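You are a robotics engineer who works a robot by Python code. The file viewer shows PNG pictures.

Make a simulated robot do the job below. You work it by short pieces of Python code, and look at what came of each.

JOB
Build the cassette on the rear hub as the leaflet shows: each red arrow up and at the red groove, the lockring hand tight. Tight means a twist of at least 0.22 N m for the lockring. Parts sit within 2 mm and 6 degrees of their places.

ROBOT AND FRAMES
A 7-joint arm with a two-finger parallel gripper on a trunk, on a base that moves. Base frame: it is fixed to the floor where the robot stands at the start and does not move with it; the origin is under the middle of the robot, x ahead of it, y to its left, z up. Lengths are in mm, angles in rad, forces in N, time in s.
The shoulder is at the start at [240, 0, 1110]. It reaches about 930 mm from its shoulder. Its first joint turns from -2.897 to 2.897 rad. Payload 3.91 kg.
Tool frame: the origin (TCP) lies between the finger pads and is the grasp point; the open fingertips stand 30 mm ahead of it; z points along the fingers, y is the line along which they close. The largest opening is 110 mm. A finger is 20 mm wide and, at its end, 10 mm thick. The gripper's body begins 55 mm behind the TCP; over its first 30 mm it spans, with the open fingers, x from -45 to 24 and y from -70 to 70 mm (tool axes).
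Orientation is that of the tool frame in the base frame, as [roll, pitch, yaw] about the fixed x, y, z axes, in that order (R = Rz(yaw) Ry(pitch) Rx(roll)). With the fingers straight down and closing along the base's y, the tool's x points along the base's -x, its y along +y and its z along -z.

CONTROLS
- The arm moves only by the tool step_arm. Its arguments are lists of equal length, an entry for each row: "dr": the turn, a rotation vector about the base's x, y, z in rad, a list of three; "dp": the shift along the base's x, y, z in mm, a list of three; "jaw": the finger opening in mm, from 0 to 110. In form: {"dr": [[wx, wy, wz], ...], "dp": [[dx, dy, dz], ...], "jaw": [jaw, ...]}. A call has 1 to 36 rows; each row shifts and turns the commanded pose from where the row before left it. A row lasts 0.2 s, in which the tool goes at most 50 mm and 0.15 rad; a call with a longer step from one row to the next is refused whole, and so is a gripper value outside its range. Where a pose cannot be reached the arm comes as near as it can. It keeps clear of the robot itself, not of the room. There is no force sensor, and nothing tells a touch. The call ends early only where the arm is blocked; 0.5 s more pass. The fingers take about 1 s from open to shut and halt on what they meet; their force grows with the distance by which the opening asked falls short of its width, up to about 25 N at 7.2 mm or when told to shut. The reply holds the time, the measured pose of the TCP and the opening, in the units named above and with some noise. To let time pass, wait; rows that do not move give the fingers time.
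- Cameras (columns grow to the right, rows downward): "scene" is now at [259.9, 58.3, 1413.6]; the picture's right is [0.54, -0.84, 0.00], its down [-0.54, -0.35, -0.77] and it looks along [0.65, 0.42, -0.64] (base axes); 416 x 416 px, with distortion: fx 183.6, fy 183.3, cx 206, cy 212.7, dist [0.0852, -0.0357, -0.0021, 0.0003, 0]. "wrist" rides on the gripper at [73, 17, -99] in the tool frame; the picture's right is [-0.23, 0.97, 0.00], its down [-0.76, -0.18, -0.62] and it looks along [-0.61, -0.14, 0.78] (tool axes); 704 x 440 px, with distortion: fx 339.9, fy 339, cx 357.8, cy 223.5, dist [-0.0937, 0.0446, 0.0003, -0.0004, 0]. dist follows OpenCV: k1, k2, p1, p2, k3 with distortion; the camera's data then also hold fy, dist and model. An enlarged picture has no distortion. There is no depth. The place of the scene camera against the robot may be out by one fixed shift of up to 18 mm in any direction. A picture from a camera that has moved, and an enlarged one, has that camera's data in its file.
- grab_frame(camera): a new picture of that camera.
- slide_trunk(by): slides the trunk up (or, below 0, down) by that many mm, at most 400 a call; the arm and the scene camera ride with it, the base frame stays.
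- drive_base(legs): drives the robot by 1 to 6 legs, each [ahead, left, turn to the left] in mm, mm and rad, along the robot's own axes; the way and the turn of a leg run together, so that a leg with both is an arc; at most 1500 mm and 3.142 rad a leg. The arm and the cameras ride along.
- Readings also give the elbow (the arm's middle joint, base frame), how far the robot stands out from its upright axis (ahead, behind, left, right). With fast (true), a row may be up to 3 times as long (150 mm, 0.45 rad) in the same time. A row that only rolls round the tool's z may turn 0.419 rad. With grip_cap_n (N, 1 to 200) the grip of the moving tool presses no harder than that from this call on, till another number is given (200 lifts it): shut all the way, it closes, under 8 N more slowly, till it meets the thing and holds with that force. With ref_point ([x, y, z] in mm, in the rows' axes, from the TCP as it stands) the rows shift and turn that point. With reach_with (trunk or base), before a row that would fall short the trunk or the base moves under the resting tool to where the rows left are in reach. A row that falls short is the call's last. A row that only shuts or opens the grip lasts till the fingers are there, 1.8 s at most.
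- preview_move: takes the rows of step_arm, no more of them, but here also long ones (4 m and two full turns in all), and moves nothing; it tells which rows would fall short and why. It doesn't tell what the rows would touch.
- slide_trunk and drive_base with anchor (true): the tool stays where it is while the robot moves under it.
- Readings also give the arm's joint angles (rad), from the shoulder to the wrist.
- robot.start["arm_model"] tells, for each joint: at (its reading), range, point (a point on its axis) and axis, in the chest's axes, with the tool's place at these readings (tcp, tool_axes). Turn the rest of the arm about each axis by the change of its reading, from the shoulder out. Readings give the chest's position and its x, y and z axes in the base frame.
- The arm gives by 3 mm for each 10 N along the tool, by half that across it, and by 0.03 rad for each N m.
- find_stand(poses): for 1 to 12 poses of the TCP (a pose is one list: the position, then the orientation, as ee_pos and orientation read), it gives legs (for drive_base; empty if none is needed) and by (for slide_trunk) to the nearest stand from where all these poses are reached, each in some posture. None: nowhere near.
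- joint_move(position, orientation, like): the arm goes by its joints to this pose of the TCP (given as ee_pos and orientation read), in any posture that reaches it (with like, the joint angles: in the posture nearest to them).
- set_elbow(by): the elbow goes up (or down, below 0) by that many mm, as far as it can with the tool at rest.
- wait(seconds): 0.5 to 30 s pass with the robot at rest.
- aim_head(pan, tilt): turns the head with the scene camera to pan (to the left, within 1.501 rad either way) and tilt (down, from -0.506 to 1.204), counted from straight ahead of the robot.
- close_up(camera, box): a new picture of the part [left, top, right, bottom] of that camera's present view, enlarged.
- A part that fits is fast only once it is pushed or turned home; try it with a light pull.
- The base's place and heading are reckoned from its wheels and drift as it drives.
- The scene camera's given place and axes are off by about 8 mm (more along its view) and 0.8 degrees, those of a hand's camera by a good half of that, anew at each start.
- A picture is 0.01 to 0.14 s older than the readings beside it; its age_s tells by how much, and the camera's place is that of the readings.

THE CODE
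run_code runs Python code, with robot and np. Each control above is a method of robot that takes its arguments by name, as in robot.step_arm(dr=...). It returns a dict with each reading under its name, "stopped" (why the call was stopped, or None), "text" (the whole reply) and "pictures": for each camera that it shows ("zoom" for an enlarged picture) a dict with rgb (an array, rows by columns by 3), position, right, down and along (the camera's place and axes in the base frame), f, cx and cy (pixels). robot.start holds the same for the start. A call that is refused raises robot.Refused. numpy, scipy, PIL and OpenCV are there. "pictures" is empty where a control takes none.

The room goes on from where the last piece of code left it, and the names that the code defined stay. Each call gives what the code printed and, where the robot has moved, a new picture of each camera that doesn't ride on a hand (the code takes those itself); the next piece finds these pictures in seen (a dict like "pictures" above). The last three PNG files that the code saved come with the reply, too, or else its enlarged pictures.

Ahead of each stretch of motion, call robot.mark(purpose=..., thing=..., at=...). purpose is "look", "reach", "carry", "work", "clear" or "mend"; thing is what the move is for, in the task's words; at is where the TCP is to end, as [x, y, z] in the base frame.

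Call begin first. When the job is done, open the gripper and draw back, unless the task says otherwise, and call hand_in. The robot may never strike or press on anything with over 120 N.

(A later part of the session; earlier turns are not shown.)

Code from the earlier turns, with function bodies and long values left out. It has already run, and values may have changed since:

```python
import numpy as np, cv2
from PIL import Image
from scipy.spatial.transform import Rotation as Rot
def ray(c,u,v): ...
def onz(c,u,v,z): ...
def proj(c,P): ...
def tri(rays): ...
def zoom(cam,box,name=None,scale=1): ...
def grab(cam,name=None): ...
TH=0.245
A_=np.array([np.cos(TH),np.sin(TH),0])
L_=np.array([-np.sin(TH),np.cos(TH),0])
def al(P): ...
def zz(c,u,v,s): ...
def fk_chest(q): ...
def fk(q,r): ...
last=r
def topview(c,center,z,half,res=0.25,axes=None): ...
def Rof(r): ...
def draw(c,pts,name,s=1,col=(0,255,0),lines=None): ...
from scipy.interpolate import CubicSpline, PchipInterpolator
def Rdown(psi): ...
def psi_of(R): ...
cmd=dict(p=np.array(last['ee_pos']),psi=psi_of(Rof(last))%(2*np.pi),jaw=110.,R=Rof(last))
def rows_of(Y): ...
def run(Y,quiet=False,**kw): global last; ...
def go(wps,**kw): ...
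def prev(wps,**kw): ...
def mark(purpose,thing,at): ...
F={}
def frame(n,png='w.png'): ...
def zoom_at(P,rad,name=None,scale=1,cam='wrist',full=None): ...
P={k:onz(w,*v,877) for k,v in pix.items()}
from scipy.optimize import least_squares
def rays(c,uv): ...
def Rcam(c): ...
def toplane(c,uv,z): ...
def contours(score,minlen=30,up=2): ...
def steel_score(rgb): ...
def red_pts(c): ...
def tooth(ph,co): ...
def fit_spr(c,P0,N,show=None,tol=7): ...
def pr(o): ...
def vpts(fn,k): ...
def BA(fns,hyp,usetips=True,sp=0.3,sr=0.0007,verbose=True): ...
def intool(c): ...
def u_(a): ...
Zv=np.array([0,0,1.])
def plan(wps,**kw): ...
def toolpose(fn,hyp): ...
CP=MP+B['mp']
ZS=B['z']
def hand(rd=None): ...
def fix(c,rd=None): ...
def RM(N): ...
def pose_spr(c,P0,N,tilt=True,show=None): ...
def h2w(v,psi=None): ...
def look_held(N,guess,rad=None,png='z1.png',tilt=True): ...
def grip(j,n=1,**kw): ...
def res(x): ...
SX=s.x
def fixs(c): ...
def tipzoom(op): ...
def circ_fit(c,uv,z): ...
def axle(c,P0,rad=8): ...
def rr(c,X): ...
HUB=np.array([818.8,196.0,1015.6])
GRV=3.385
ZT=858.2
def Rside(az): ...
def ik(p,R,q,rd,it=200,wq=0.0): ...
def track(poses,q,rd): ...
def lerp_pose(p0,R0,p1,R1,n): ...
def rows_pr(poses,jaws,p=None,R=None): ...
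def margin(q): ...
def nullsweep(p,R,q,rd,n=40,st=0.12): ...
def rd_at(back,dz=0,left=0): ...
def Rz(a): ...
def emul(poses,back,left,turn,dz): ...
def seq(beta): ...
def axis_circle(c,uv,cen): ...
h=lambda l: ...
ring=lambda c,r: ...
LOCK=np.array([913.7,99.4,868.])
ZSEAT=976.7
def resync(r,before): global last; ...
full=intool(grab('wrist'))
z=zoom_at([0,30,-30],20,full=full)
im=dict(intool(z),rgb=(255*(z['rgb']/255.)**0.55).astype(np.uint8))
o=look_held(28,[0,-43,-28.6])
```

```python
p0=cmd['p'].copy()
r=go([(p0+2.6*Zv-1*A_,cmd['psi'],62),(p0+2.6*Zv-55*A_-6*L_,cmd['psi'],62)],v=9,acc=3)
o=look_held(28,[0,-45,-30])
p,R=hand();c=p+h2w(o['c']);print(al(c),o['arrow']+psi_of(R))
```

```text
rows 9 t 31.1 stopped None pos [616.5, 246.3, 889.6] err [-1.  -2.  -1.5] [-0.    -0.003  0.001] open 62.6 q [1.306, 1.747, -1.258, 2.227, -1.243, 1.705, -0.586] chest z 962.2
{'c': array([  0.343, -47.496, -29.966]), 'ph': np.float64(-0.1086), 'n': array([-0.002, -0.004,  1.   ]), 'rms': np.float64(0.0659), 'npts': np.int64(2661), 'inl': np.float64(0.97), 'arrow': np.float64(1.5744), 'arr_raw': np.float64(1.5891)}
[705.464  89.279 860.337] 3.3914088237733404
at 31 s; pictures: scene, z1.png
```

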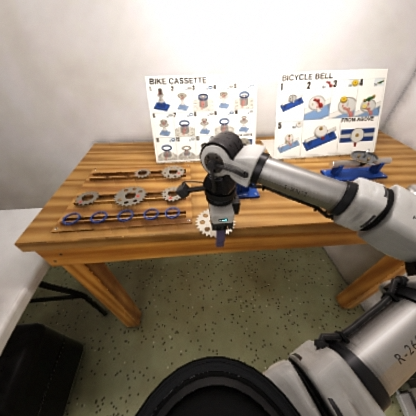

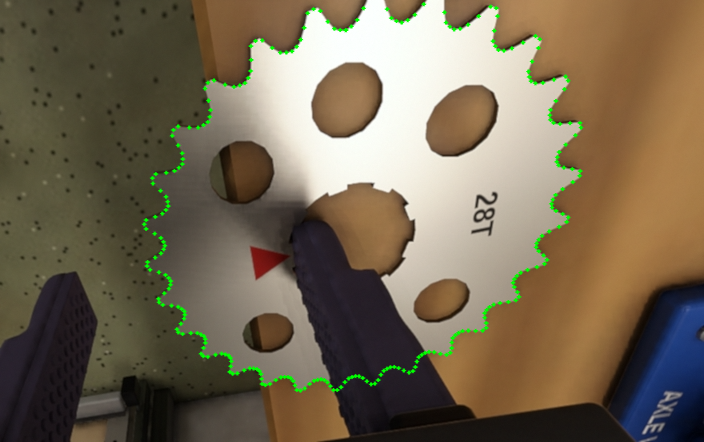

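```python
z=zoom('wrist',[150,20,570,283]);cw=fix(z)
t=topview(cw,c,c[2]-1.8,70,0.125)
for k in range(-60,61,10): cv2.line(t,(0,560+k*8),(1120,560+k*8),(0,255,0),1) if k in(20,30,40) else None
Image.fromarray(t).save('z1.png')
BETA=np.radians(40);azP=TH+np.pi/2-BETA;RP=Rside(azP)
bias=np.array([1.4,1.8,1.3])
Cs=c-4*A_;Cs[2]=859.4
tip=Cs-41.5*A_;tcpP=tip-31*u_(azP);preP=tcpP-38*u_(azP)
p1=cmd['p']-1*A_+Zv*28
poses=[(p1,cmd['R'])]+lerp_pose(p1,cmd['R'],preP+Zv*12,RP,14)+[(preP,RP),(tcpP,RP)]
print(robot.preview_move(**rows_pr(poses,[25]*len(poses)))['text'])
# clearance of hand points to the bench and the sprocket along this path
pts=np.array([[x,s*y,z] for s in(-1,1) for x,y,z in[(10,31,32),(-10,31,32),(10,41,32),(-10,41,32),(10,46,8),(-10,46,8),(24,70,-55),(-45,70,-55),(24,70,-110),(-60,30,-130)]]+[[95,17,-90],[95,17,-130]])
tr=track(poses,last['joint angles'],last)
for (p,R),(q,ok) in zip(poses,tr):
    W=(p-bias)+pts@R.T;a=W@A_;d=np.hypot(np.maximum(0,645-a),np.maximum(0,W[:,2]-860.5))
    print(al(p).round(),round(d.min(),1),d.argmin(),q.round(2),al(fk(q,last)[2][3]).round())
```

```text
every row is in reach
[658.  91. 919.] 25.3 10 [ 1.3   1.78 -1.2   2.19 -1.18  1.74 -0.59] [ 435. -184. 1050.]
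[655.  87. 916.] 24.9 11 [ 1.36  1.72 -1.16  2.26 -1.24  1.68 -0.65] [ 413. -196. 1031.]
[652.  83. 912.] 21.0 1 [ 1.43  1.66 -1.13  2.32 -1.3   1.62 -0.71] [ 391. -206. 1008.]
[649.  79. 909.] 16.8 1 [ 1.5   1.58 -1.1   2.39 -1.36  1.57 -0.78] [ 367. -214.  981.]
[646.  75. 905.] 14.0 1 [ 1.56  1.49 -1.09  2.44 -1.42  1.51 -0.86] [ 343. -218.  950.]
[643.  72. 902.] 12.2 1 [ 1.63  1.4  -1.09  2.49 -1.46  1.45 -0.96] [ 318. -217.  915.]
[640.  68. 899.] 10.3 1 [ 1.7   1.29 -1.1   2.52 -1.5   1.4  -1.08] [ 293. -210.  878.]
[637.  64. 895.] 8.5 1 [ 1.78  1.18 -1.12  2.55 -1.52  1.34 -1.21] [ 270. -197.  839.]
[634.  60. 892.] 6.8 1 [ 1.85  1.06 -1.15  2.56 -1.52  1.3  -1.36] [ 250. -177.  800.]
[631.  56. 888.] 5.3 1 [ 1.93  0.95 -1.2   2.56 -1.5   1.26 -1.53] [ 234. -152.  763.]
[628.  52. 885.] 4.0 1 [ 2.    0.83 -1.24  2.54 -1.46  1.25 -1.7 ] [ 223. -122.  729.]
[625.  48. 882.] 3.1 1 [ 2.07  0.72 -1.29  2.52 -1.4   1.24 -1.87] [218. -91. 699.]
[622.  44. 878.] 2.6 1 [ 2.14  0.62 -1.34  2.48 -1.33  1.26 -2.04] [219. -60. 674.]
[619.  40. 875.] 2.5 1 [ 2.2   0.53 -1.38  2.44 -1.26  1.29 -2.19] [224. -30. 654.]
[616.  36. 871.] 3.0 1 [ 2.25  0.44 -1.42  2.39 -1.18  1.33 -2.33] [233.  -3. 639.]
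[616.  36. 859.] 3.0 1 [ 2.31  0.41 -1.47  2.38 -1.2   1.36 -2.36] [234.  10. 633.]
[640.  66. 859.] 0.0 0 [ 2.24  0.39 -1.51  2.4  -1.29  1.29 -2.33] [248.  10. 630.]
at 31 s; pictures: scene, z1.png
```

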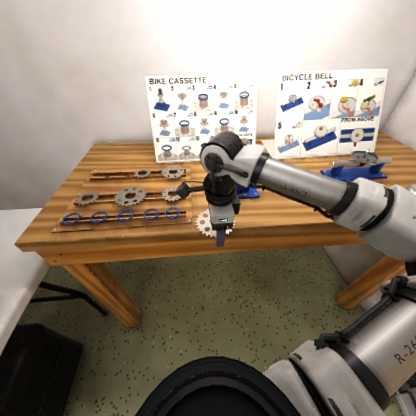

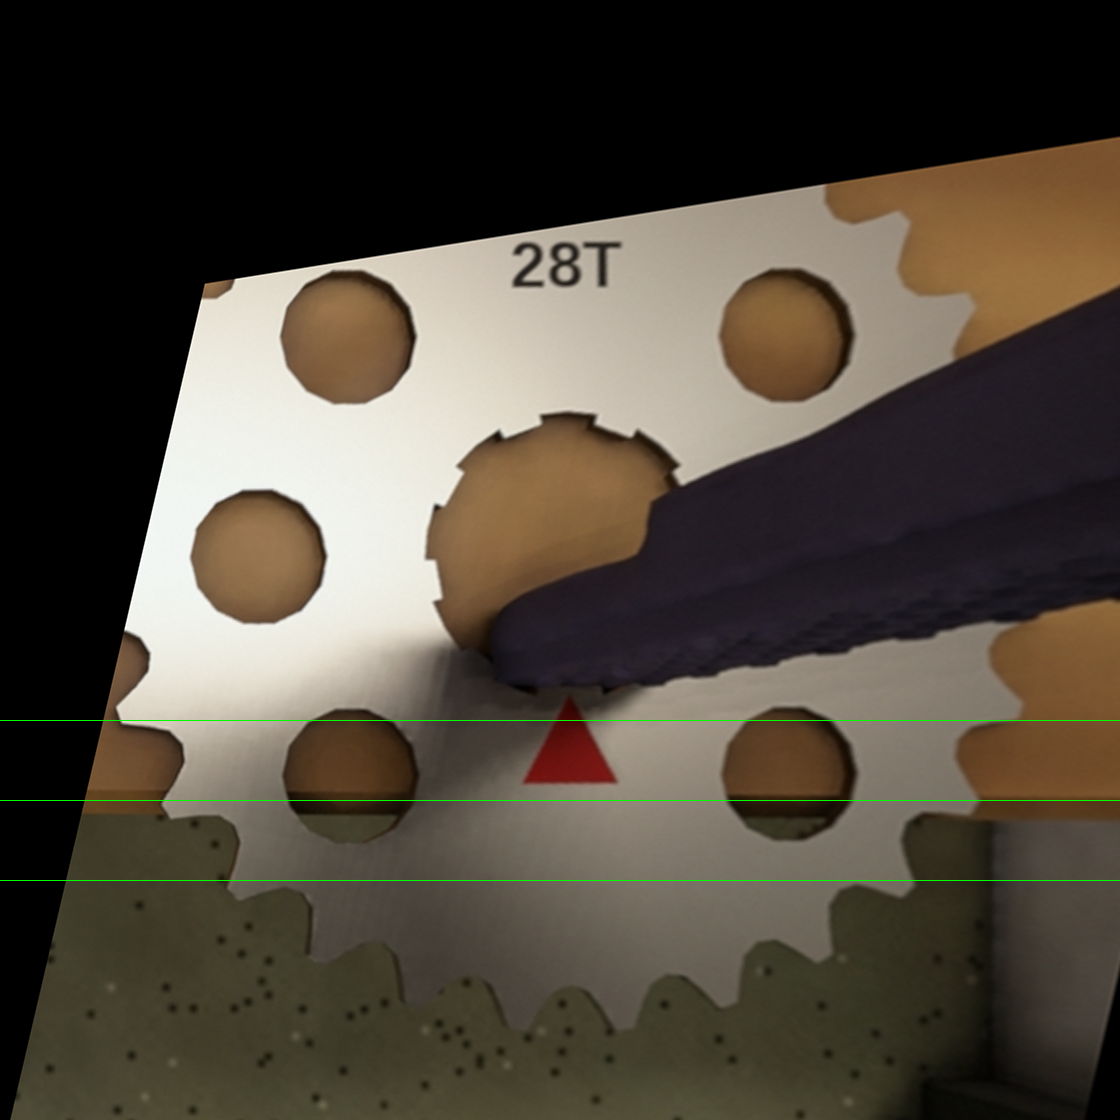

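```python
def plan6(wps,v=40.,acc=10.,wmax=0.135,vend=None):
    "wps: (p,R); returns poses"
    R0=cmd['R']
    K=np.array([list(cmd['p'])+[0,0,0]]+[list(p)+list(Rot.from_matrix(R@R0.T).as_rotvec()) for p,R in wps],float)
    wt=v/wmax
    met=lambda D:np.maximum(np.maximum(np.linalg.norm(D[:,:3],axis=1),np.linalg.norm(D[:,3:],axis=1)*wt),1e-9)
    s=np.r_[0,np.cumsum(met(np.diff(K,axis=0)))];f=PchipInterpolator(s,K)
    ss=np.linspace(0,s[-1],3000);Ls=np.r_[0,np.cumsum(met(np.diff(f(ss),axis=0)))];n=1
    while True:
        k=np.arange(n);st=np.minimum(np.minimum((k+1.)*acc,(n-k)*float(vend or acc)),v)
        if st.sum()>=Ls[-1]: break
        n+=1
    Y=f(np.interp(np.cumsum(st*Ls[-1]/st.sum()),Ls,ss))
    return [(y[:3],Rot.from_rotvec(y[3:]).as_matrix()@R0) for y in Y]
def run6(poses,jaws,**kw):
    global last
    if np.isscalar(jaws): jaws=[jaws]*len(poses)
    r=robot.step_arm(**rows_pr(poses,jaws),**kw);last=r
    p,R=poses[-1];cmd.update(p=np.array(p),R=R,jaw=float(jaws[-1]),psi=psi_of(R))
    print('rows',len(poses),'t',r['t'],'stopped',r['stopped'],'fk',hand()[0],'fk-cmd',(hand()[0]-p).round(1),Rot.from_matrix(Rof(r)@R.T).as_rotvec().round(4),'open',r['opening'],'q',r['joint angles'],'elbow',al(np.array(r['elbow'])).round(),'chest z',r['chest position'][2])
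    return r
Cs=c-6*A_;Cs[2]=859.4
tip=Cs-41.5*A_;tcpP=tip-31*u_(azP)+bias;preP=tcpP-45*u_(azP)
p0=cmd['p'].copy();R0=cmd['R']
part=lambda t:Rot.from_rotvec(t*Rot.from_matrix(RP@R0.T).as_rotvec()).as_matrix()@R0
first=[(p0-3*A_,R0),(p0-6*A_,R0),(p0-6*A_,R0),(p0-3*A_+Zv*3,R0),(p0-2*A_+Zv*12,R0)]
keep=dict(cmd);cmd.update(p=first[-1][0])
rest=plan6([(p0-4*A_-5*L_+Zv*34,part(0.05)),(630*A_+25*L_+Zv*925,part(0.5)),(preP-6*A_+Zv*12,part(0.93)),(preP,RP)]);cmd.update(keep)
poses=first+rest
print(len(poses),robot.preview_move(**rows_pr(poses,[25]*len(poses)))['text'])
dm=[]
for (p,R) in poses[5:]:
    W=(p-bias)+pts@R.T;a=W@A_;dm.append(np.hypot(np.maximum(0,641-a),np.maximum(0,W[:,2]-860.5)).min())
print(np.round(dm))
if min(dm)>7:
    mark('mend','fallen 28T sprocket',tcpP)
    r=run6(poses,[62]*9+[24]*(len(poses)-9),grip_cap_n=200)
    f=frame('p1');zoom('scene',[170,180,260,270],'z1.png',2)
```

```text
21 every row is in reach
[20. 33. 30. 27. 25. 24. 22. 21. 18. 14. 12. 14. 14. 11.  6.  4.]
at 31 s; pictures: scene
```

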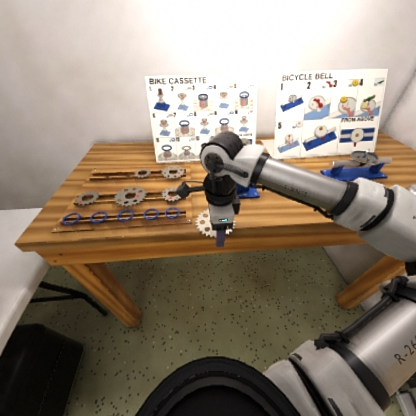

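```python
mark('mend','fallen 28T sprocket',tcpP)
r=run6(poses,[62]*9+[24]*(len(poses)-9),grip_cap_n=200)
f=frame('p1');zq=zoom('scene',[170,180,260,270],'z1.png',2)
```

```text
rows 21 t 36.0 stopped None fk [583.659 178.578 859.393] fk-cmd [-1.1 -1.1 -1.3] [ 0.011 -0.003  0.004] open 23.8 q [2.096, 0.175, -1.145, 2.37, -1.271, 1.604, -2.281] elbow [293.  60. 607.] chest z 959.4
at 36 s; pictures: scene, w.png, z1.png
```

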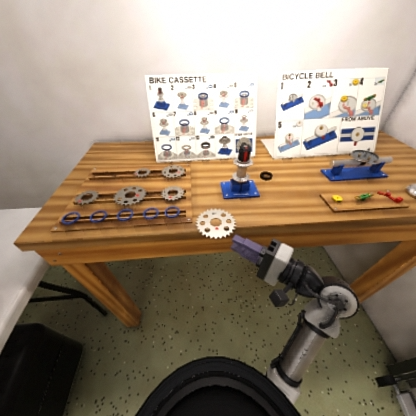

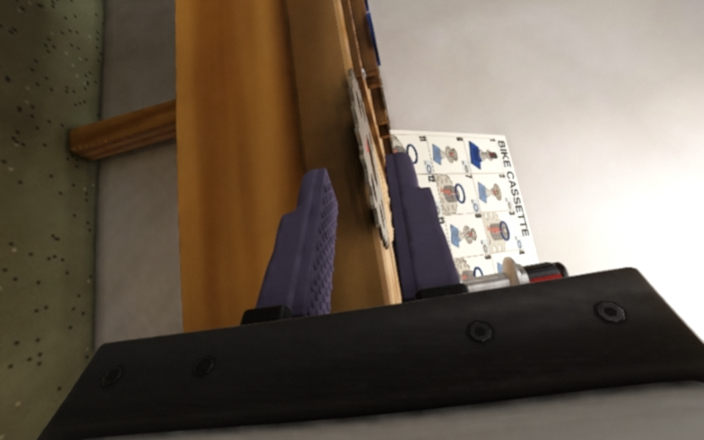

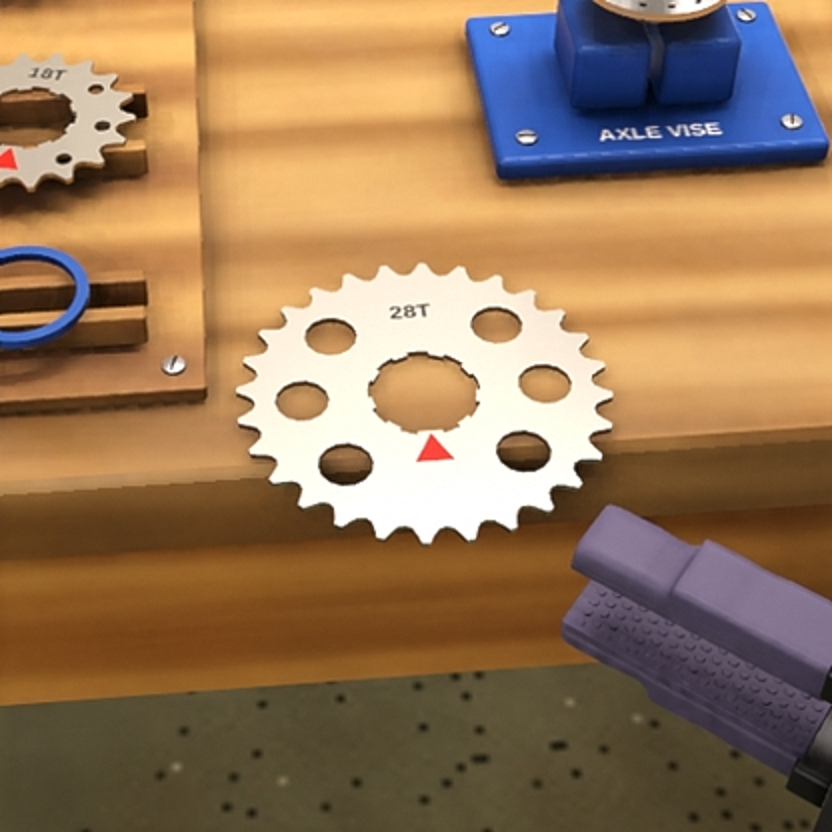

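```python
cs=fixs(zq)
o=pose_spr(cs,Cs+Zv*0.8,28,tilt=False);print(o,al(o['c']),al(Cs))
o2=fit_spr(cs,Cs+Zv*0.8,28);print(o2['c'],al(o2['c']),o2['rm'])
p,R=hand()
fp=np.array([[x,s*12.1,30] for s in(-1,1) for x in(-9.6,9.6)])
goal=(tcpP-bias)+np.array([[x,0,z] for x in(-10,10) for z in np.arange(0,32,4)])@RP.T
draw(cs,np.vstack([p+fp@R.T,goal]),'z1.png',2)
z=zoom('wrist',[260,60,480,260]);a=np.linspace(0,2*np.pi,29)
draw(fix(z),np.vstack([o2['c']+58.5*np.c_[np.cos(a),np.sin(a),0*a]]),'z2.png',2)
```

```text
{'c': array([656.168, 256.546, 860.725]), 'ph': np.float64(-0.09164770677898644), 'n': array([-0.001, -0.   ,  1.   ]), 'rms': np.float64(0.1370417317999217), 'npts': 1186, 'inl': 0.8980392156862745, 'arrow': np.float64(3.3865441596954273), 'arr_raw': np.float64(3.3812058385439445)} [698.8    89.727 860.725] [699.464  89.279 859.4  ]
[656.65  256.589 860.2  ] [699.278  89.652 860.2  ] 55.64958995830562
at 36 s; pictures: z1.png, z2.png
```

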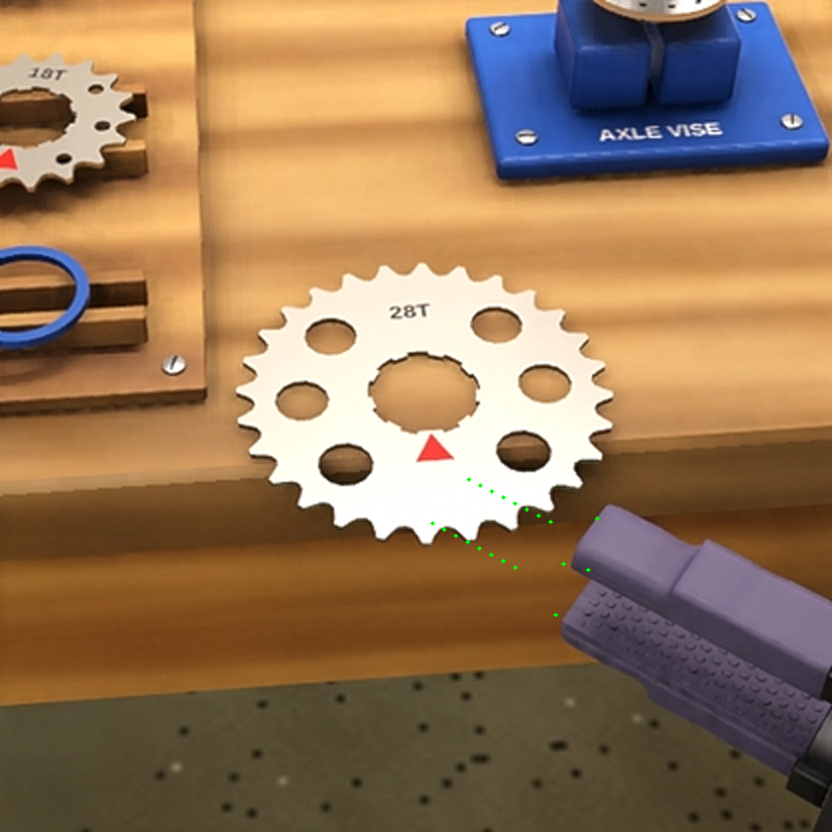

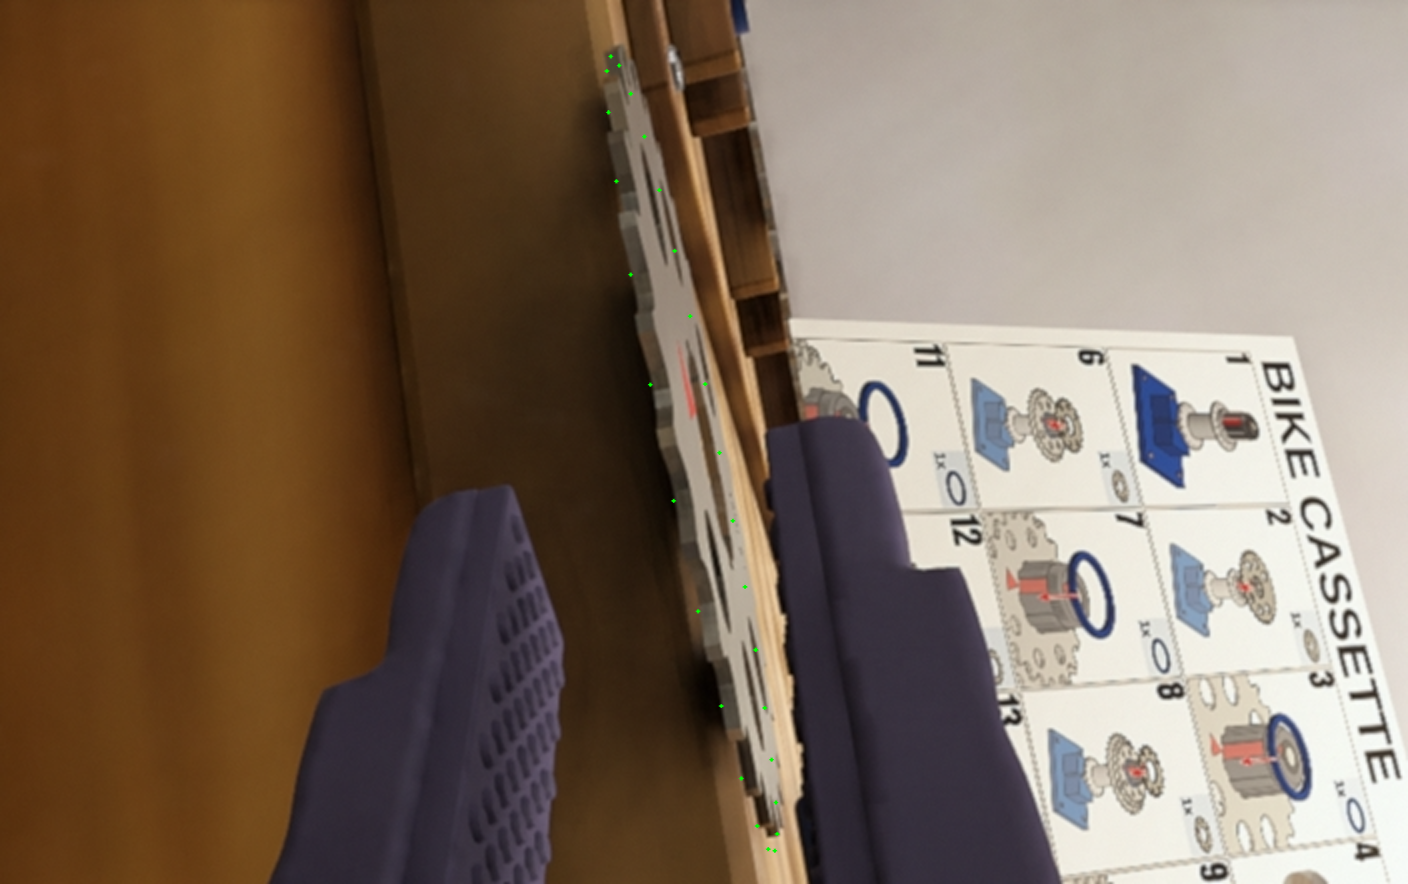

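```python
Rc=Rot.from_rotvec([-0.008,0.002,-0.004]).as_matrix()@RP
tg=tcpP+Zv*2.2+1.5*u_(azP)
r=run6(plan6([(tg,Rc)],v=16,acc=6),24)
zq=zoom('scene',[180,190,250,260]);cs=fixs(zq)
o2=fit_spr(cs,Cs+Zv*0.8,28);print(o2['c'],al(o2['c']),o2['rm'])
p,R=hand()
draw(cs,p+fp@R.T,'z1.png',2)
z=zoom('wrist',[260,40,480,240]);
a=np.linspace(0,2*np.pi,29)+o2['ph']
draw(fix(z),np.vstack([o2['c']+58.5*np.c_[np.cos(a),np.sin(a),0*a]]),'z2.png',2)
print(R.T@(o2['c']-p))
```

```text
rows 5 t 37.4 stopped None fk [603.094 220.845 861.901] fk-cmd [-2.1 -0.6 -1. ] [ 0.005  0.005 -0.002] open 23.8 q [2.012, 0.154, -1.196, 2.414, -1.403, 1.529, -2.25] elbow [306.  67. 604.] chest z 959.4
[656.848 256.717 860.2  ] [699.501  89.728 860.2  ] 55.501903210759174
[-32.328  -1.248  55.969]
at 37 s; pictures: scene, z1.png, z2.png
```

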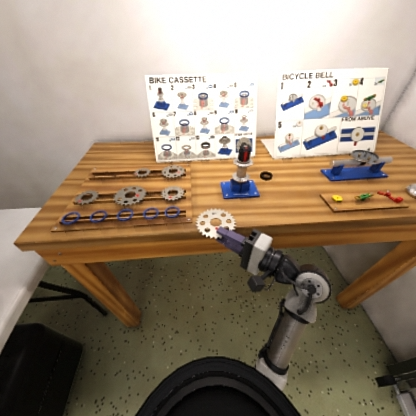

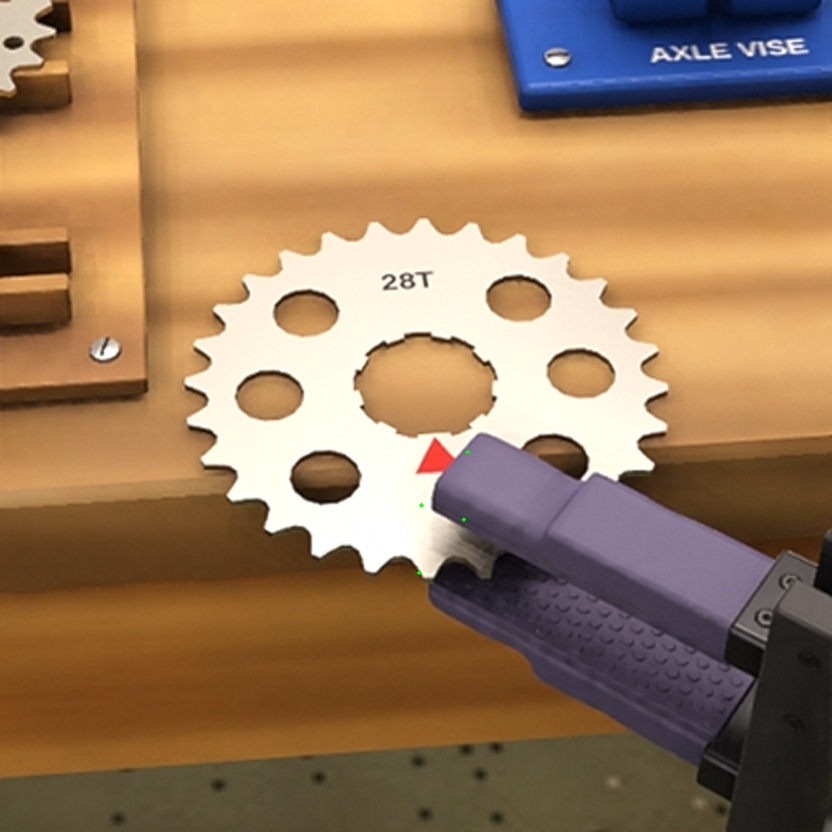

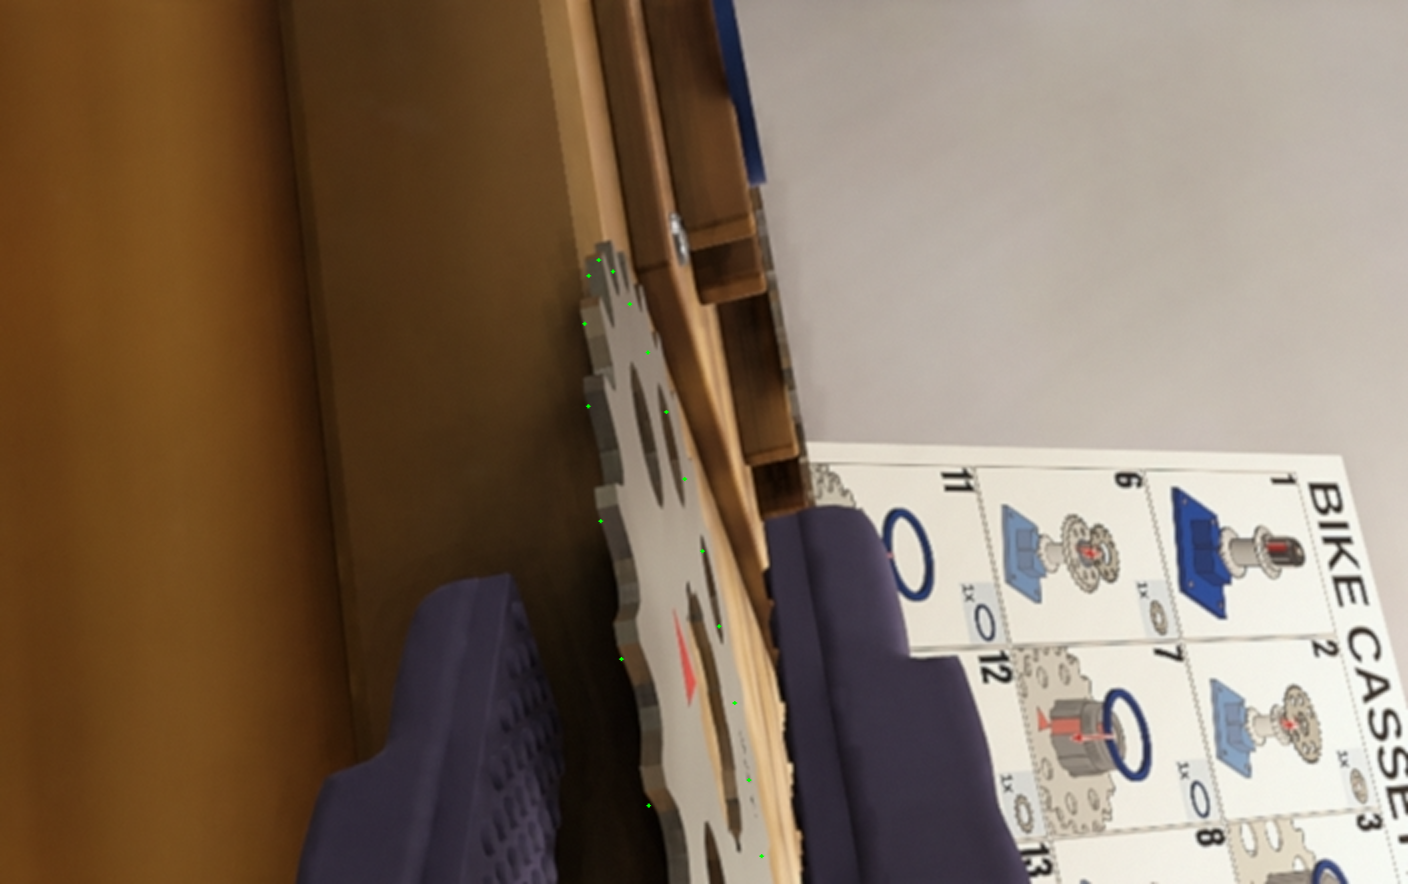

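```python
CP=CP+[0,0,-2.];SX[2]+=2.;ZS+=2;ZSEAT+=2;ZT+=2;HUB[2]+=2;LOCK[2]+=2
for k in P: P[k]=P[k]+2*Zv
Cs[2]+=2
r=run6([(cmd['p'].copy(),cmd['R'])],0)
def see28(guess,png='z1.png',tilt=True,N=28,rad=68):
    zq=zoom_at(guess,rad,cam='scene',full=fixs(grab('scene')));cs=fixs(zq)
    o=pose_spr(cs,np.array(guess,float),N,tilt,show=png);print({k:np.round(v,4) for k,v in o.items()})
    p,R=hand();print('in tool',R.T@(o['c']-p),R.T@o['n']);return o
o=see28(Cs+Zv*0.8)
mark('carry','28T sprocket',cmd['p']+Zv*20)
r=run6(plan6([(cmd['p']+Zv*18,cmd['R'])],v=8,acc=4),0)
o=see28(Cs+Zv*18.8)
z=zoom('wrist',[260,40,480,240],'z2.png',1.5)
```

```text
rows 1 t 38.2 stopped None fk [602.977 220.272 861.583] fk-cmd [-2.2 -1.2 -1.3] [ 0.005  0.005 -0.002] open 1.5 q [2.014, 0.154, -1.196, 2.414, -1.403, 1.531, -2.25] elbow [306.  67. 604.] chest z 959.4
{'c': array([656.686, 256.527, 862.547]), 'ph': np.float64(-0.0917), 'n': array([0.003, 0.004, 1.   ]), 'rms': np.float64(0.1156), 'npts': np.int64(1405), 'inl': np.float64(0.8978), 'arrow': np.float64(3.3865), 'arr_raw': np.float64(3.3864)}
in tool [-32.104   1.418  56.279] [ 0.005  1.    -0.   ]
rows 4 t 39.4 stopped None fk [603.772 220.818 879.974] fk-cmd [-1.4 -0.7 -0.9] [ 0.002  0.002 -0.003] open 1.5 q [1.986, 0.26, -1.197, 2.426, -1.363, 1.431, -2.215] elbow [294.  34. 614.] chest z 961.1
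{'c': array([657.994, 256.719, 879.718]), 'ph': np.float64(-0.0905), 'n': array([0.003, 0.008, 1.   ]), 'rms': np.float64(0.1083), 'npts': np.int64(1242), 'inl': np.float64(0.7617), 'arrow': np.float64(3.3877), 'arr_raw': np.float64(3.3837)}
in tool [-32.67    0.182  56.228] [0.002 1.    0.001]
at 39 s; pictures: scene, z1.png, z2.png
```

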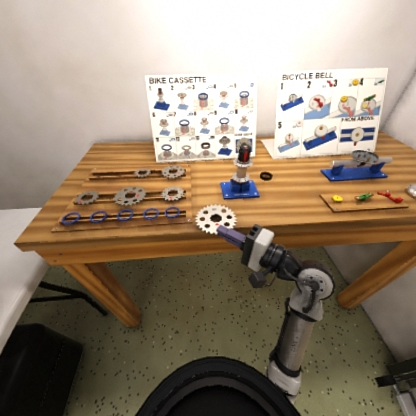

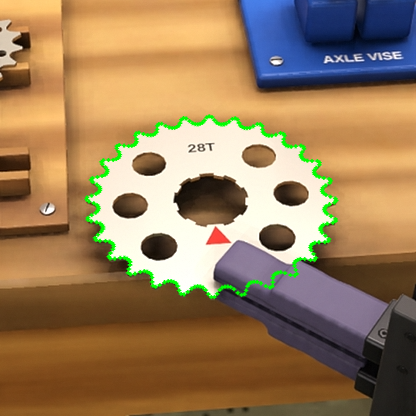

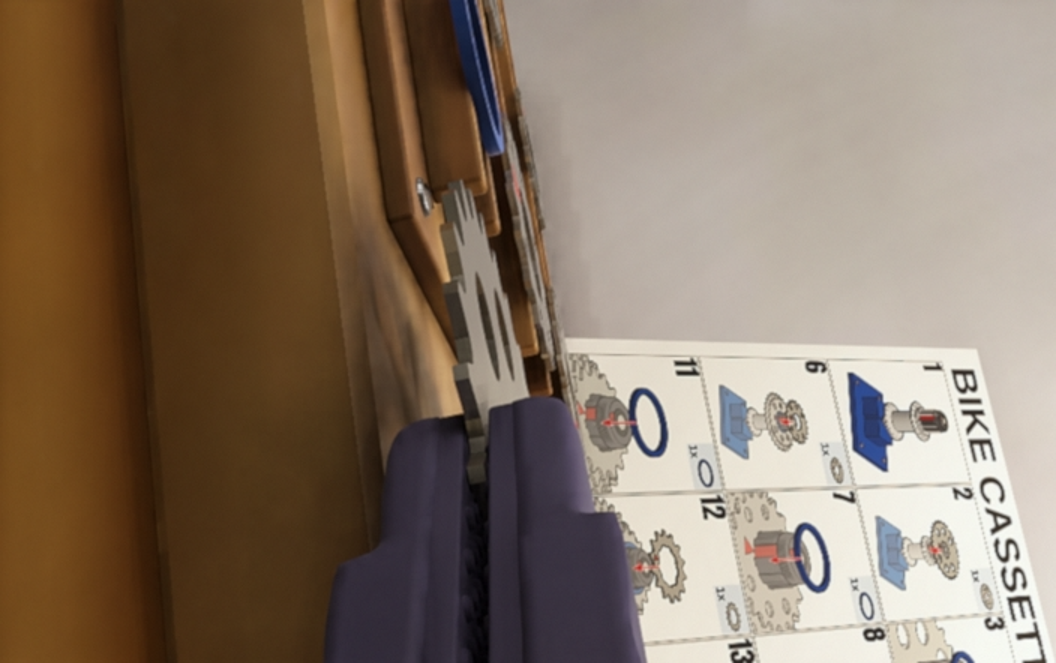

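```python
inT=np.array([-32.4,0.8,56.2])
bias=cmd['p']-hand()[0]
over=HUB+Zv*13
mark('carry','28T sprocket',np.r_[HUB[:2],ZSEAT+1]-RP@inT)
b=last;resync(robot.slide_trunk(by=150.),b)
o=see28(hand()[0]+hand()[1]@inT)
bias=cmd['p']-hand()[0]
Rc=cmd['R']
poses=plan6([(over-RP@inT+bias,Rc)],v=30,acc=8)
print(robot.preview_move(**rows_pr(poses,[0]*len(poses)))['text'],cmd['p'],poses[-1][0])
```

```text
41.7 None [603.3, 219.6, 1028.0] cmd [ 605.145  221.484 1030.9  ] fk [ 604.114  218.666 1029.399] [29.0, 151.4, 0.258] [1.983, 0.267, -1.194, 2.426, -1.361, 1.424, -2.211] [-626.0, 57.0]
{'c': array([ 658.05 ,  256.297, 1028.939]), 'ph': np.float64(-0.0921), 'n': array([0.006, 0.008, 1.   ]), 'rms': np.float64(0.1087), 'npts': np.int64(1099), 'inl': np.float64(0.6775), 'arrow': np.float64(3.3861), 'arr_raw': np.float64(3.3909)}
in tool [-31.647  -0.013  57.653] [-0.001  1.     0.002]
every row is in reach [ 605.145  221.484 1030.9  ] [ 766.097  162.473 1031.301]
at 42 s; pictures: scene, z1.png
```

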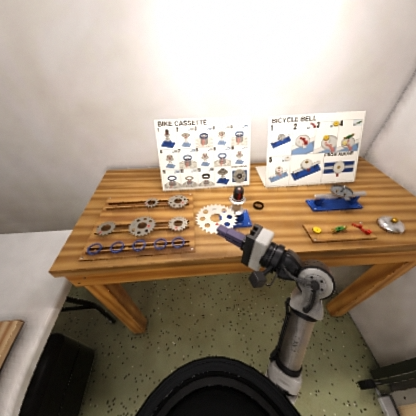

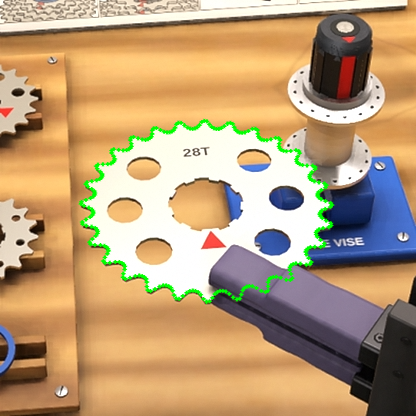

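```python
def hub_in(c,P0=None,rad=7.5):
    P0=HUB+Zv*0.7 if P0 is None else P0
    uv=axle(c,P0,rad);return circ_fit(c,uv,P0[2])
zq=zoom_at(HUB,30,cam='scene',full=fixs(grab('scene')));print(hub_in(fixs(zq)),HUB,zq['position'])
r=run6(poses,0)
o=see28(hand()[0]+hand()[1]@inT)
zq=zoom_at(HUB,30,'z2.png',2,cam='scene',full=fixs(grab('scene')));print(zq['position'])
full=fix(grab('wrist'));u,v=proj(full,HUB)[0]
z=zoom('wrist',[u-120,v-90,u+120,v+60]);a=np.linspace(0,2*np.pi,40)
draw(fix(z),np.vstack([ring(HUB-Zv*0.3,13.6),ring(HUB-Zv*8,16),ring(np.r_[HUB[:2],ZSEAT],20.3)]),'z3.png',2)
```

```text
(array([ 819.129,  195.566, 1018.3  ]), np.float64(4.99327394565812)) [ 818.8  196.  1017.6] [ 292.2  209.8 1401.2]
rows 9 t 44.0 stopped None fk [ 764.205  160.872 1032.566] fk-cmd [-1.9 -1.6  1.3] [ 0.003  0.002 -0.001] open 1.5 q [1.515, 0.695, -0.97, 1.878, -1.178, 1.173, -2.463] elbow [ 348. -101.  845.] chest z 1111.9
{'c': array([ 819.106,  197.546, 1030.717]), 'ph': np.float64(-0.0871), 'n': array([0.   , 0.004, 1.   ]), 'rms': np.float64(0.2175), 'npts': np.int64(604), 'inl': np.float64(0.4491), 'arrow': np.float64(3.3911), 'arr_raw': np.float64(3.392)}
in tool [-33.053  -1.461  57.165] [ 0.003  1.    -0.002]
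[ 292.   209.9 1402.9]
at 44 s; pictures: scene, z1.png, z2.png, z3.png
```

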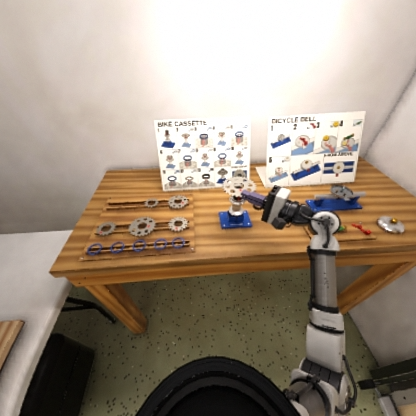

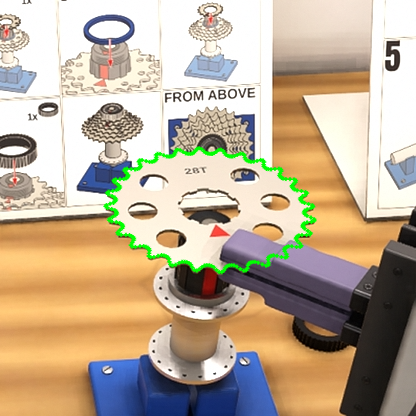

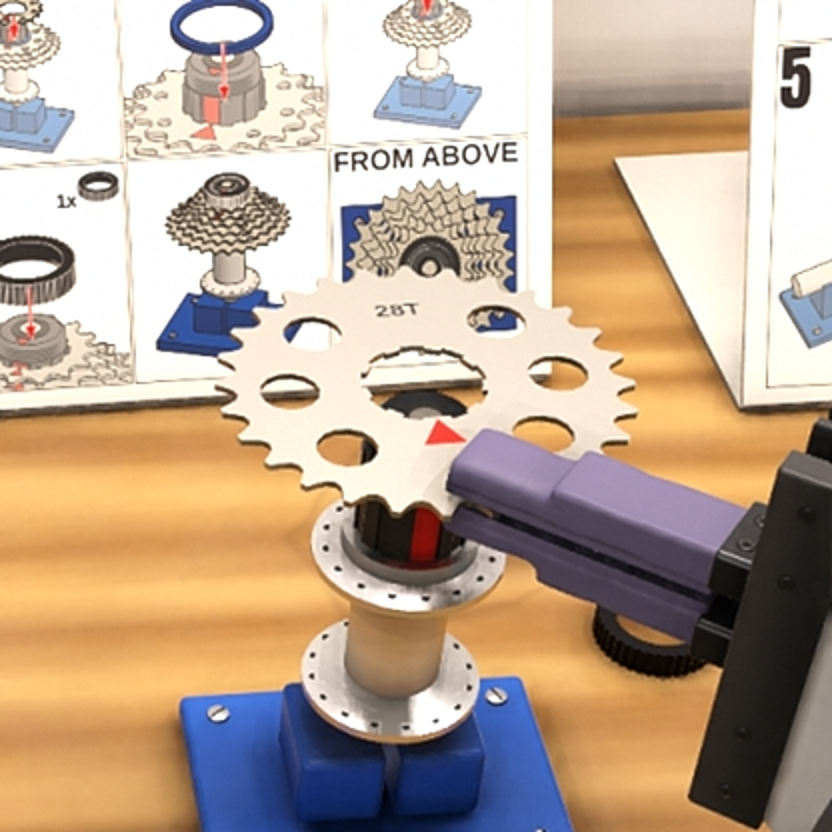

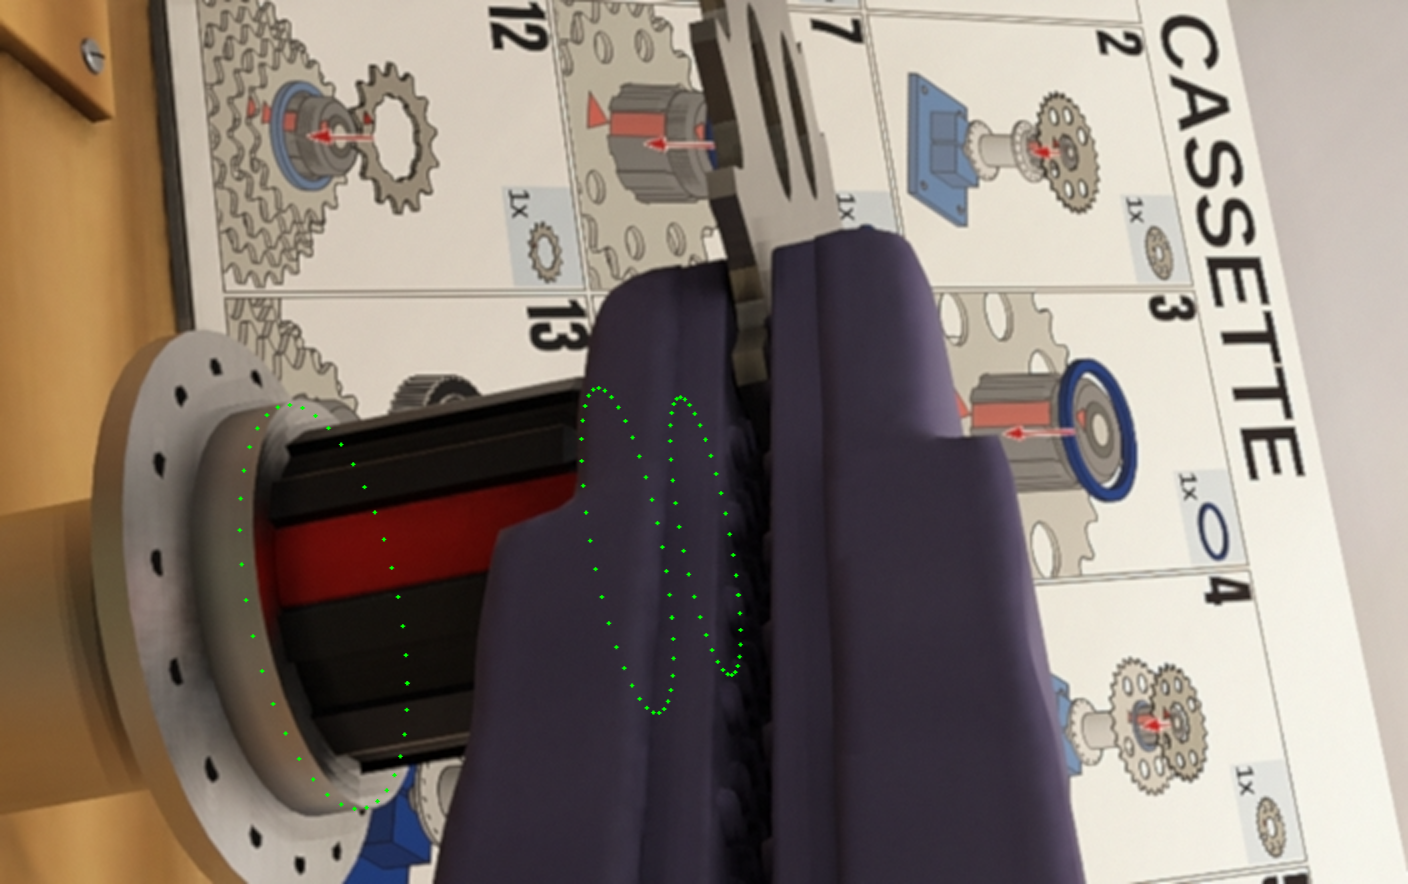

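```python
def blobs(c,guess,z,rad=2.0):
    "centres of dark spots near guessed world points"
    g=cv2.GaussianBlur(c['rgb'].astype(np.float32).mean(2),(0,0),0.6);out=[]
    Y,X=np.mgrid[:g.shape[0],:g.shape[1]]
    for i,G in enumerate(guess):
        u,v=proj(c,G)[0]
        if not(3<u<g.shape[1]-4 and 3<v<g.shape[0]-4): continue
        rp=np.linalg.norm(proj(c,G+rad*np.array(c['right']))[0]-[u,v])
        for it in range(2):
            m=np.hypot(X-u,Y-v)<rp;bg=np.median(g[m]);lo=g[m].min()
            w=np.where(m,np.clip((0.6*bg+0.4*lo)-g,0,None),0)
            if w.sum()<=0: break
            u,v=(w*X).sum()/w.sum(),(w*Y).sum()/w.sum()
        if bg>55 and lo<0.62*bg and (w>0).sum()<0.45*m.sum(): out.append((i,u,v))
    return np.array(out)
# phase of the spoke holes from the first close view
cw=fix(F['h1']['z']['top'],F['h1']['read']);ZFL=971.66
X=toplane(cw,h([(303,146),(237,250),(218,357),(248,451),(317,518),(407,58),(771,47),(837,128),(853,232)]),ZFL)-HUB
an=np.arctan2(X[:,1],X[:,0]);ph=np.angle(np.exp(16j*an).sum())/16;print(ph,(GRV-ph)/(np.pi/8),np.hypot(X[:,0],X[:,1]))
HOLES=np.array([[25.04*np.cos(ph+k*np.pi/8),25.04*np.sin(ph+k*np.pi/8),ZFL-HUB[2]] for k in range(16)])
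def hub_by_holes(c,free_z,off=np.zeros(3),rad=2.2):
    b=blobs(c,HUB+HOLES+off,ZFL,rad);idx=b[:,0].astype(int)
    def res(x): return (proj(c,HUB+HOLES[idx]+x*[1,1,free_z])-b[:,1:]).ravel()
    s=least_squares(res,off,loss='cauchy',f_scale=0.7);return s.x*[1,1,free_z],np.abs(res(s.x)).reshape(-1,2).max(1).round(1)
zq=zoom_at(HUB,66,cam='scene',full=fixs(grab('scene')));cs=fixs(zq)
dS,e=hub_by_holes(cs,0,rad=3);print('head cam: hub offset',dS,e)
cw=fix(z);dW,e=hub_by_holes(cw,1);print('wrist cam: hub offset',dW,e)
p,R=hand();print('sprocket by hand, relative to hub top',p+R@inT-(HUB+dW))
def front_fit(cs,c0,ph0,N=28,co=None):
    uv=contours(steel_score(cs['rgb']));X=toplane(cs,uv,c0[2])[:,:2];d=X-c0[:2];r=np.linalg.norm(d,axis=1)
    k=(np.abs(r-RM(N))<6)&(d@A_[:2]<12);Y=X[k]
    def res(x):
        d=Y-x[:2];return np.linalg.norm(d,axis=1)-tooth(N*(np.arctan2(d[:,1],d[:,0])-x[2]),np.r_[RM(N),CO[1:]])
    s=least_squares(res,[*c0[:2],ph0],loss='cauchy',f_scale=0.3);return s.x,np.mean(np.abs(s.fun)<0.5),len(Y)
CO=F['a2']['fit']['s28']['co']*55.53/57.03
zt=(p+R@inT-dW)[2];x,inl,n=front_fit(cs,np.r_[o['c'][:2],zt],o['ph']);print('head cam: sprocket rel. hub',x[:2]-(HUB+dS)[:2],zt-HUB[2],x[2]+15.5*2*np.pi/28,inl,n)
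a=np.linspace(0,2*np.pi,280);rr_=tooth(28*(a-x[2]),np.r_[RM(28),CO[1:]])
draw(cs,np.vstack([np.c_[x[0]+rr_*np.cos(a),x[1]+rr_*np.sin(a),zt+0*a],HUB+HOLES+dS]),'z1.png',2.5)
```

```text
-0.15624687911180118 9.01771112831025 [24.918 25.077 25.159 25.056 24.999 25.079 25.015 25.026 25.035]
head cam: hub offset [ 0.016 -0.566  0.   ] [7.6 5.8 4.7 2.8 0.1 0.  0.1 0.1 0.1 3.9 0.2 0.  0.  4.  4.1]
wrist cam: hub offset [-0.376 -0.07   1.518] [13.7  0.6  0.1  0.1  0.2  0.1  0.2  0.1  0.1  0.2  0.2  2.9]
sprocket by hand, relative to hub top [-0.322  1.05  13.866]
head cam: sprocket rel. hub [-0.717  2.334] 13.866228163849314 3.396577053598452 0.7126436781609196 696
at 44 s; pictures: z1.png
```

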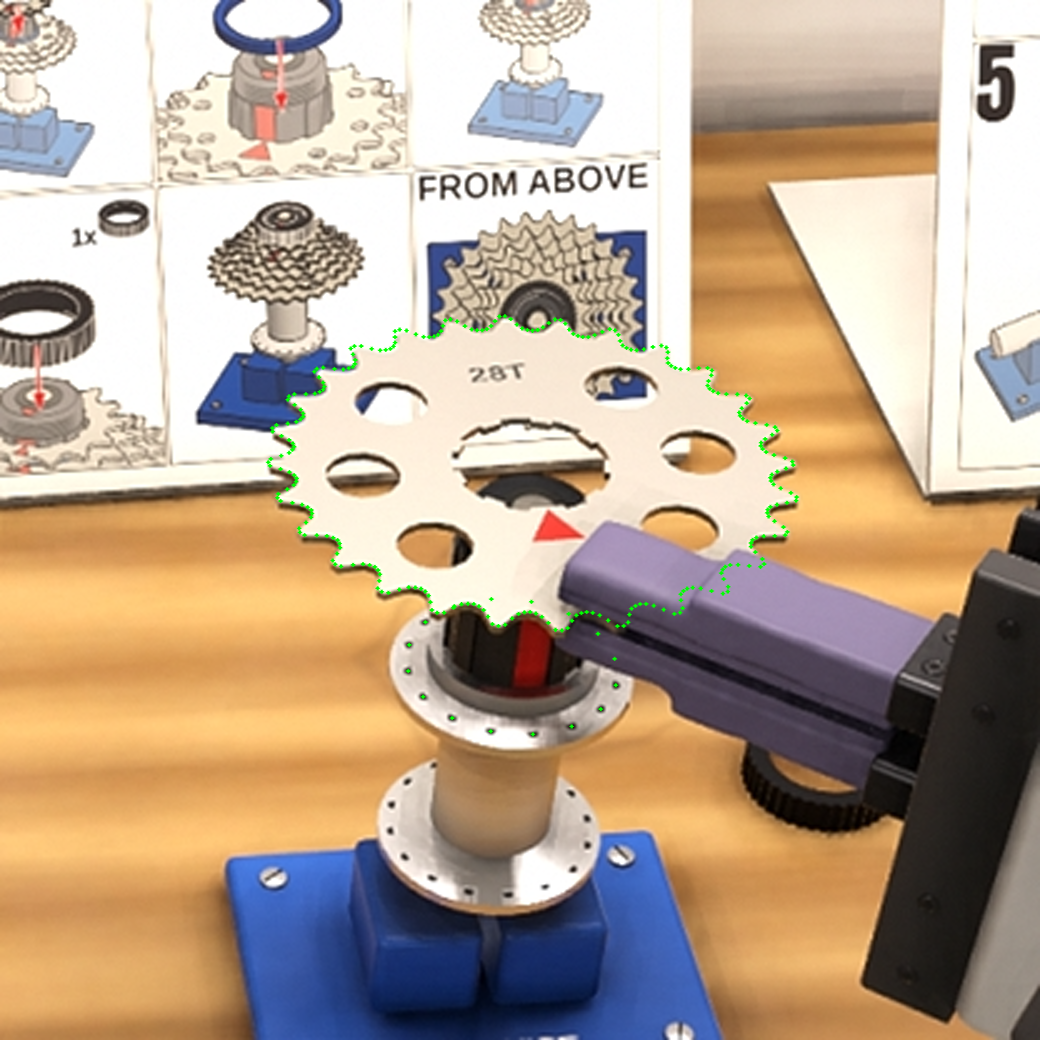

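```python
def move_about(pt_tool,d,rv):
    R=Rot.from_rotvec(rv).as_matrix()@cmd['R'];return cmd['p']+cmd['R']@pt_tool+np.array(d)-R@pt_tool,R
pa,Ra=move_about(inT,[0.5,-2.1,-7],[0,0,-0.011])
r=run6(plan6([(pa,Ra),(pa-Zv*9,Ra)],v=5,acc=3),0)
def check28(ph0):
    p,R=hand()
    full=fix(grab('wrist'));u,v=proj(full,HUB-Zv*35)[0];z=zoom('wrist',[u-120,v-75,u+120,v+75],'z2.png',1.5)
    dW,e=hub_by_holes(fix(z),1,np.array([0,0,1.]));print('wrist: hub off',dW,e,'sprocket rel',p+R@inT-(HUB+dW))
    cs=fixs(zoom_at(HUB-Zv*10,66,cam='scene',full=fixs(grab('scene'))))
    zt=(p+R@inT-dW)[2];x,inl,n=front_fit(cs,np.r_[HUB[:2],zt],ph0);print('head: rel',x[:2]-(HUB+dS)[:2],zt-HUB[2],x[2]+15.5*2*np.pi/28,inl,n)
    a=np.linspace(0,2*np.pi,140);rr_=tooth(28*(a-x[2]),np.r_[RM(28),CO[1:]])
    draw(cs,np.vstack([np.c_[x[0]+rr_*np.cos(a),x[1]+rr_*np.sin(a),zt+0*a]]),'z1.png',2.5)
check28(x[2]-0.01)
```

```text
rows 5 t 45.2 stopped None fk [ 764.602  159.656 1015.88 ] fk-cmd [-1.6 -1.3  0.6] [0.001 0.    0.002] open 1.5 q [1.529, 0.661, -0.984, 1.871, -1.197, 1.182, -2.491] elbow [349. -94. 838.] chest z 1111.9
wrist: hub off [-0.375 -0.42   1.29 ] [11.6  0.7  0.1  0.   0.3  0.1  0.4  0.2  0.2] sprocket rel [ 0.396 -0.302 -2.583]
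head: rel [0.19  0.883] -2.583144790547408 3.3878126765188625 0.7125925925925926 675
at 45 s; pictures: scene, z2.png, z1.png
```

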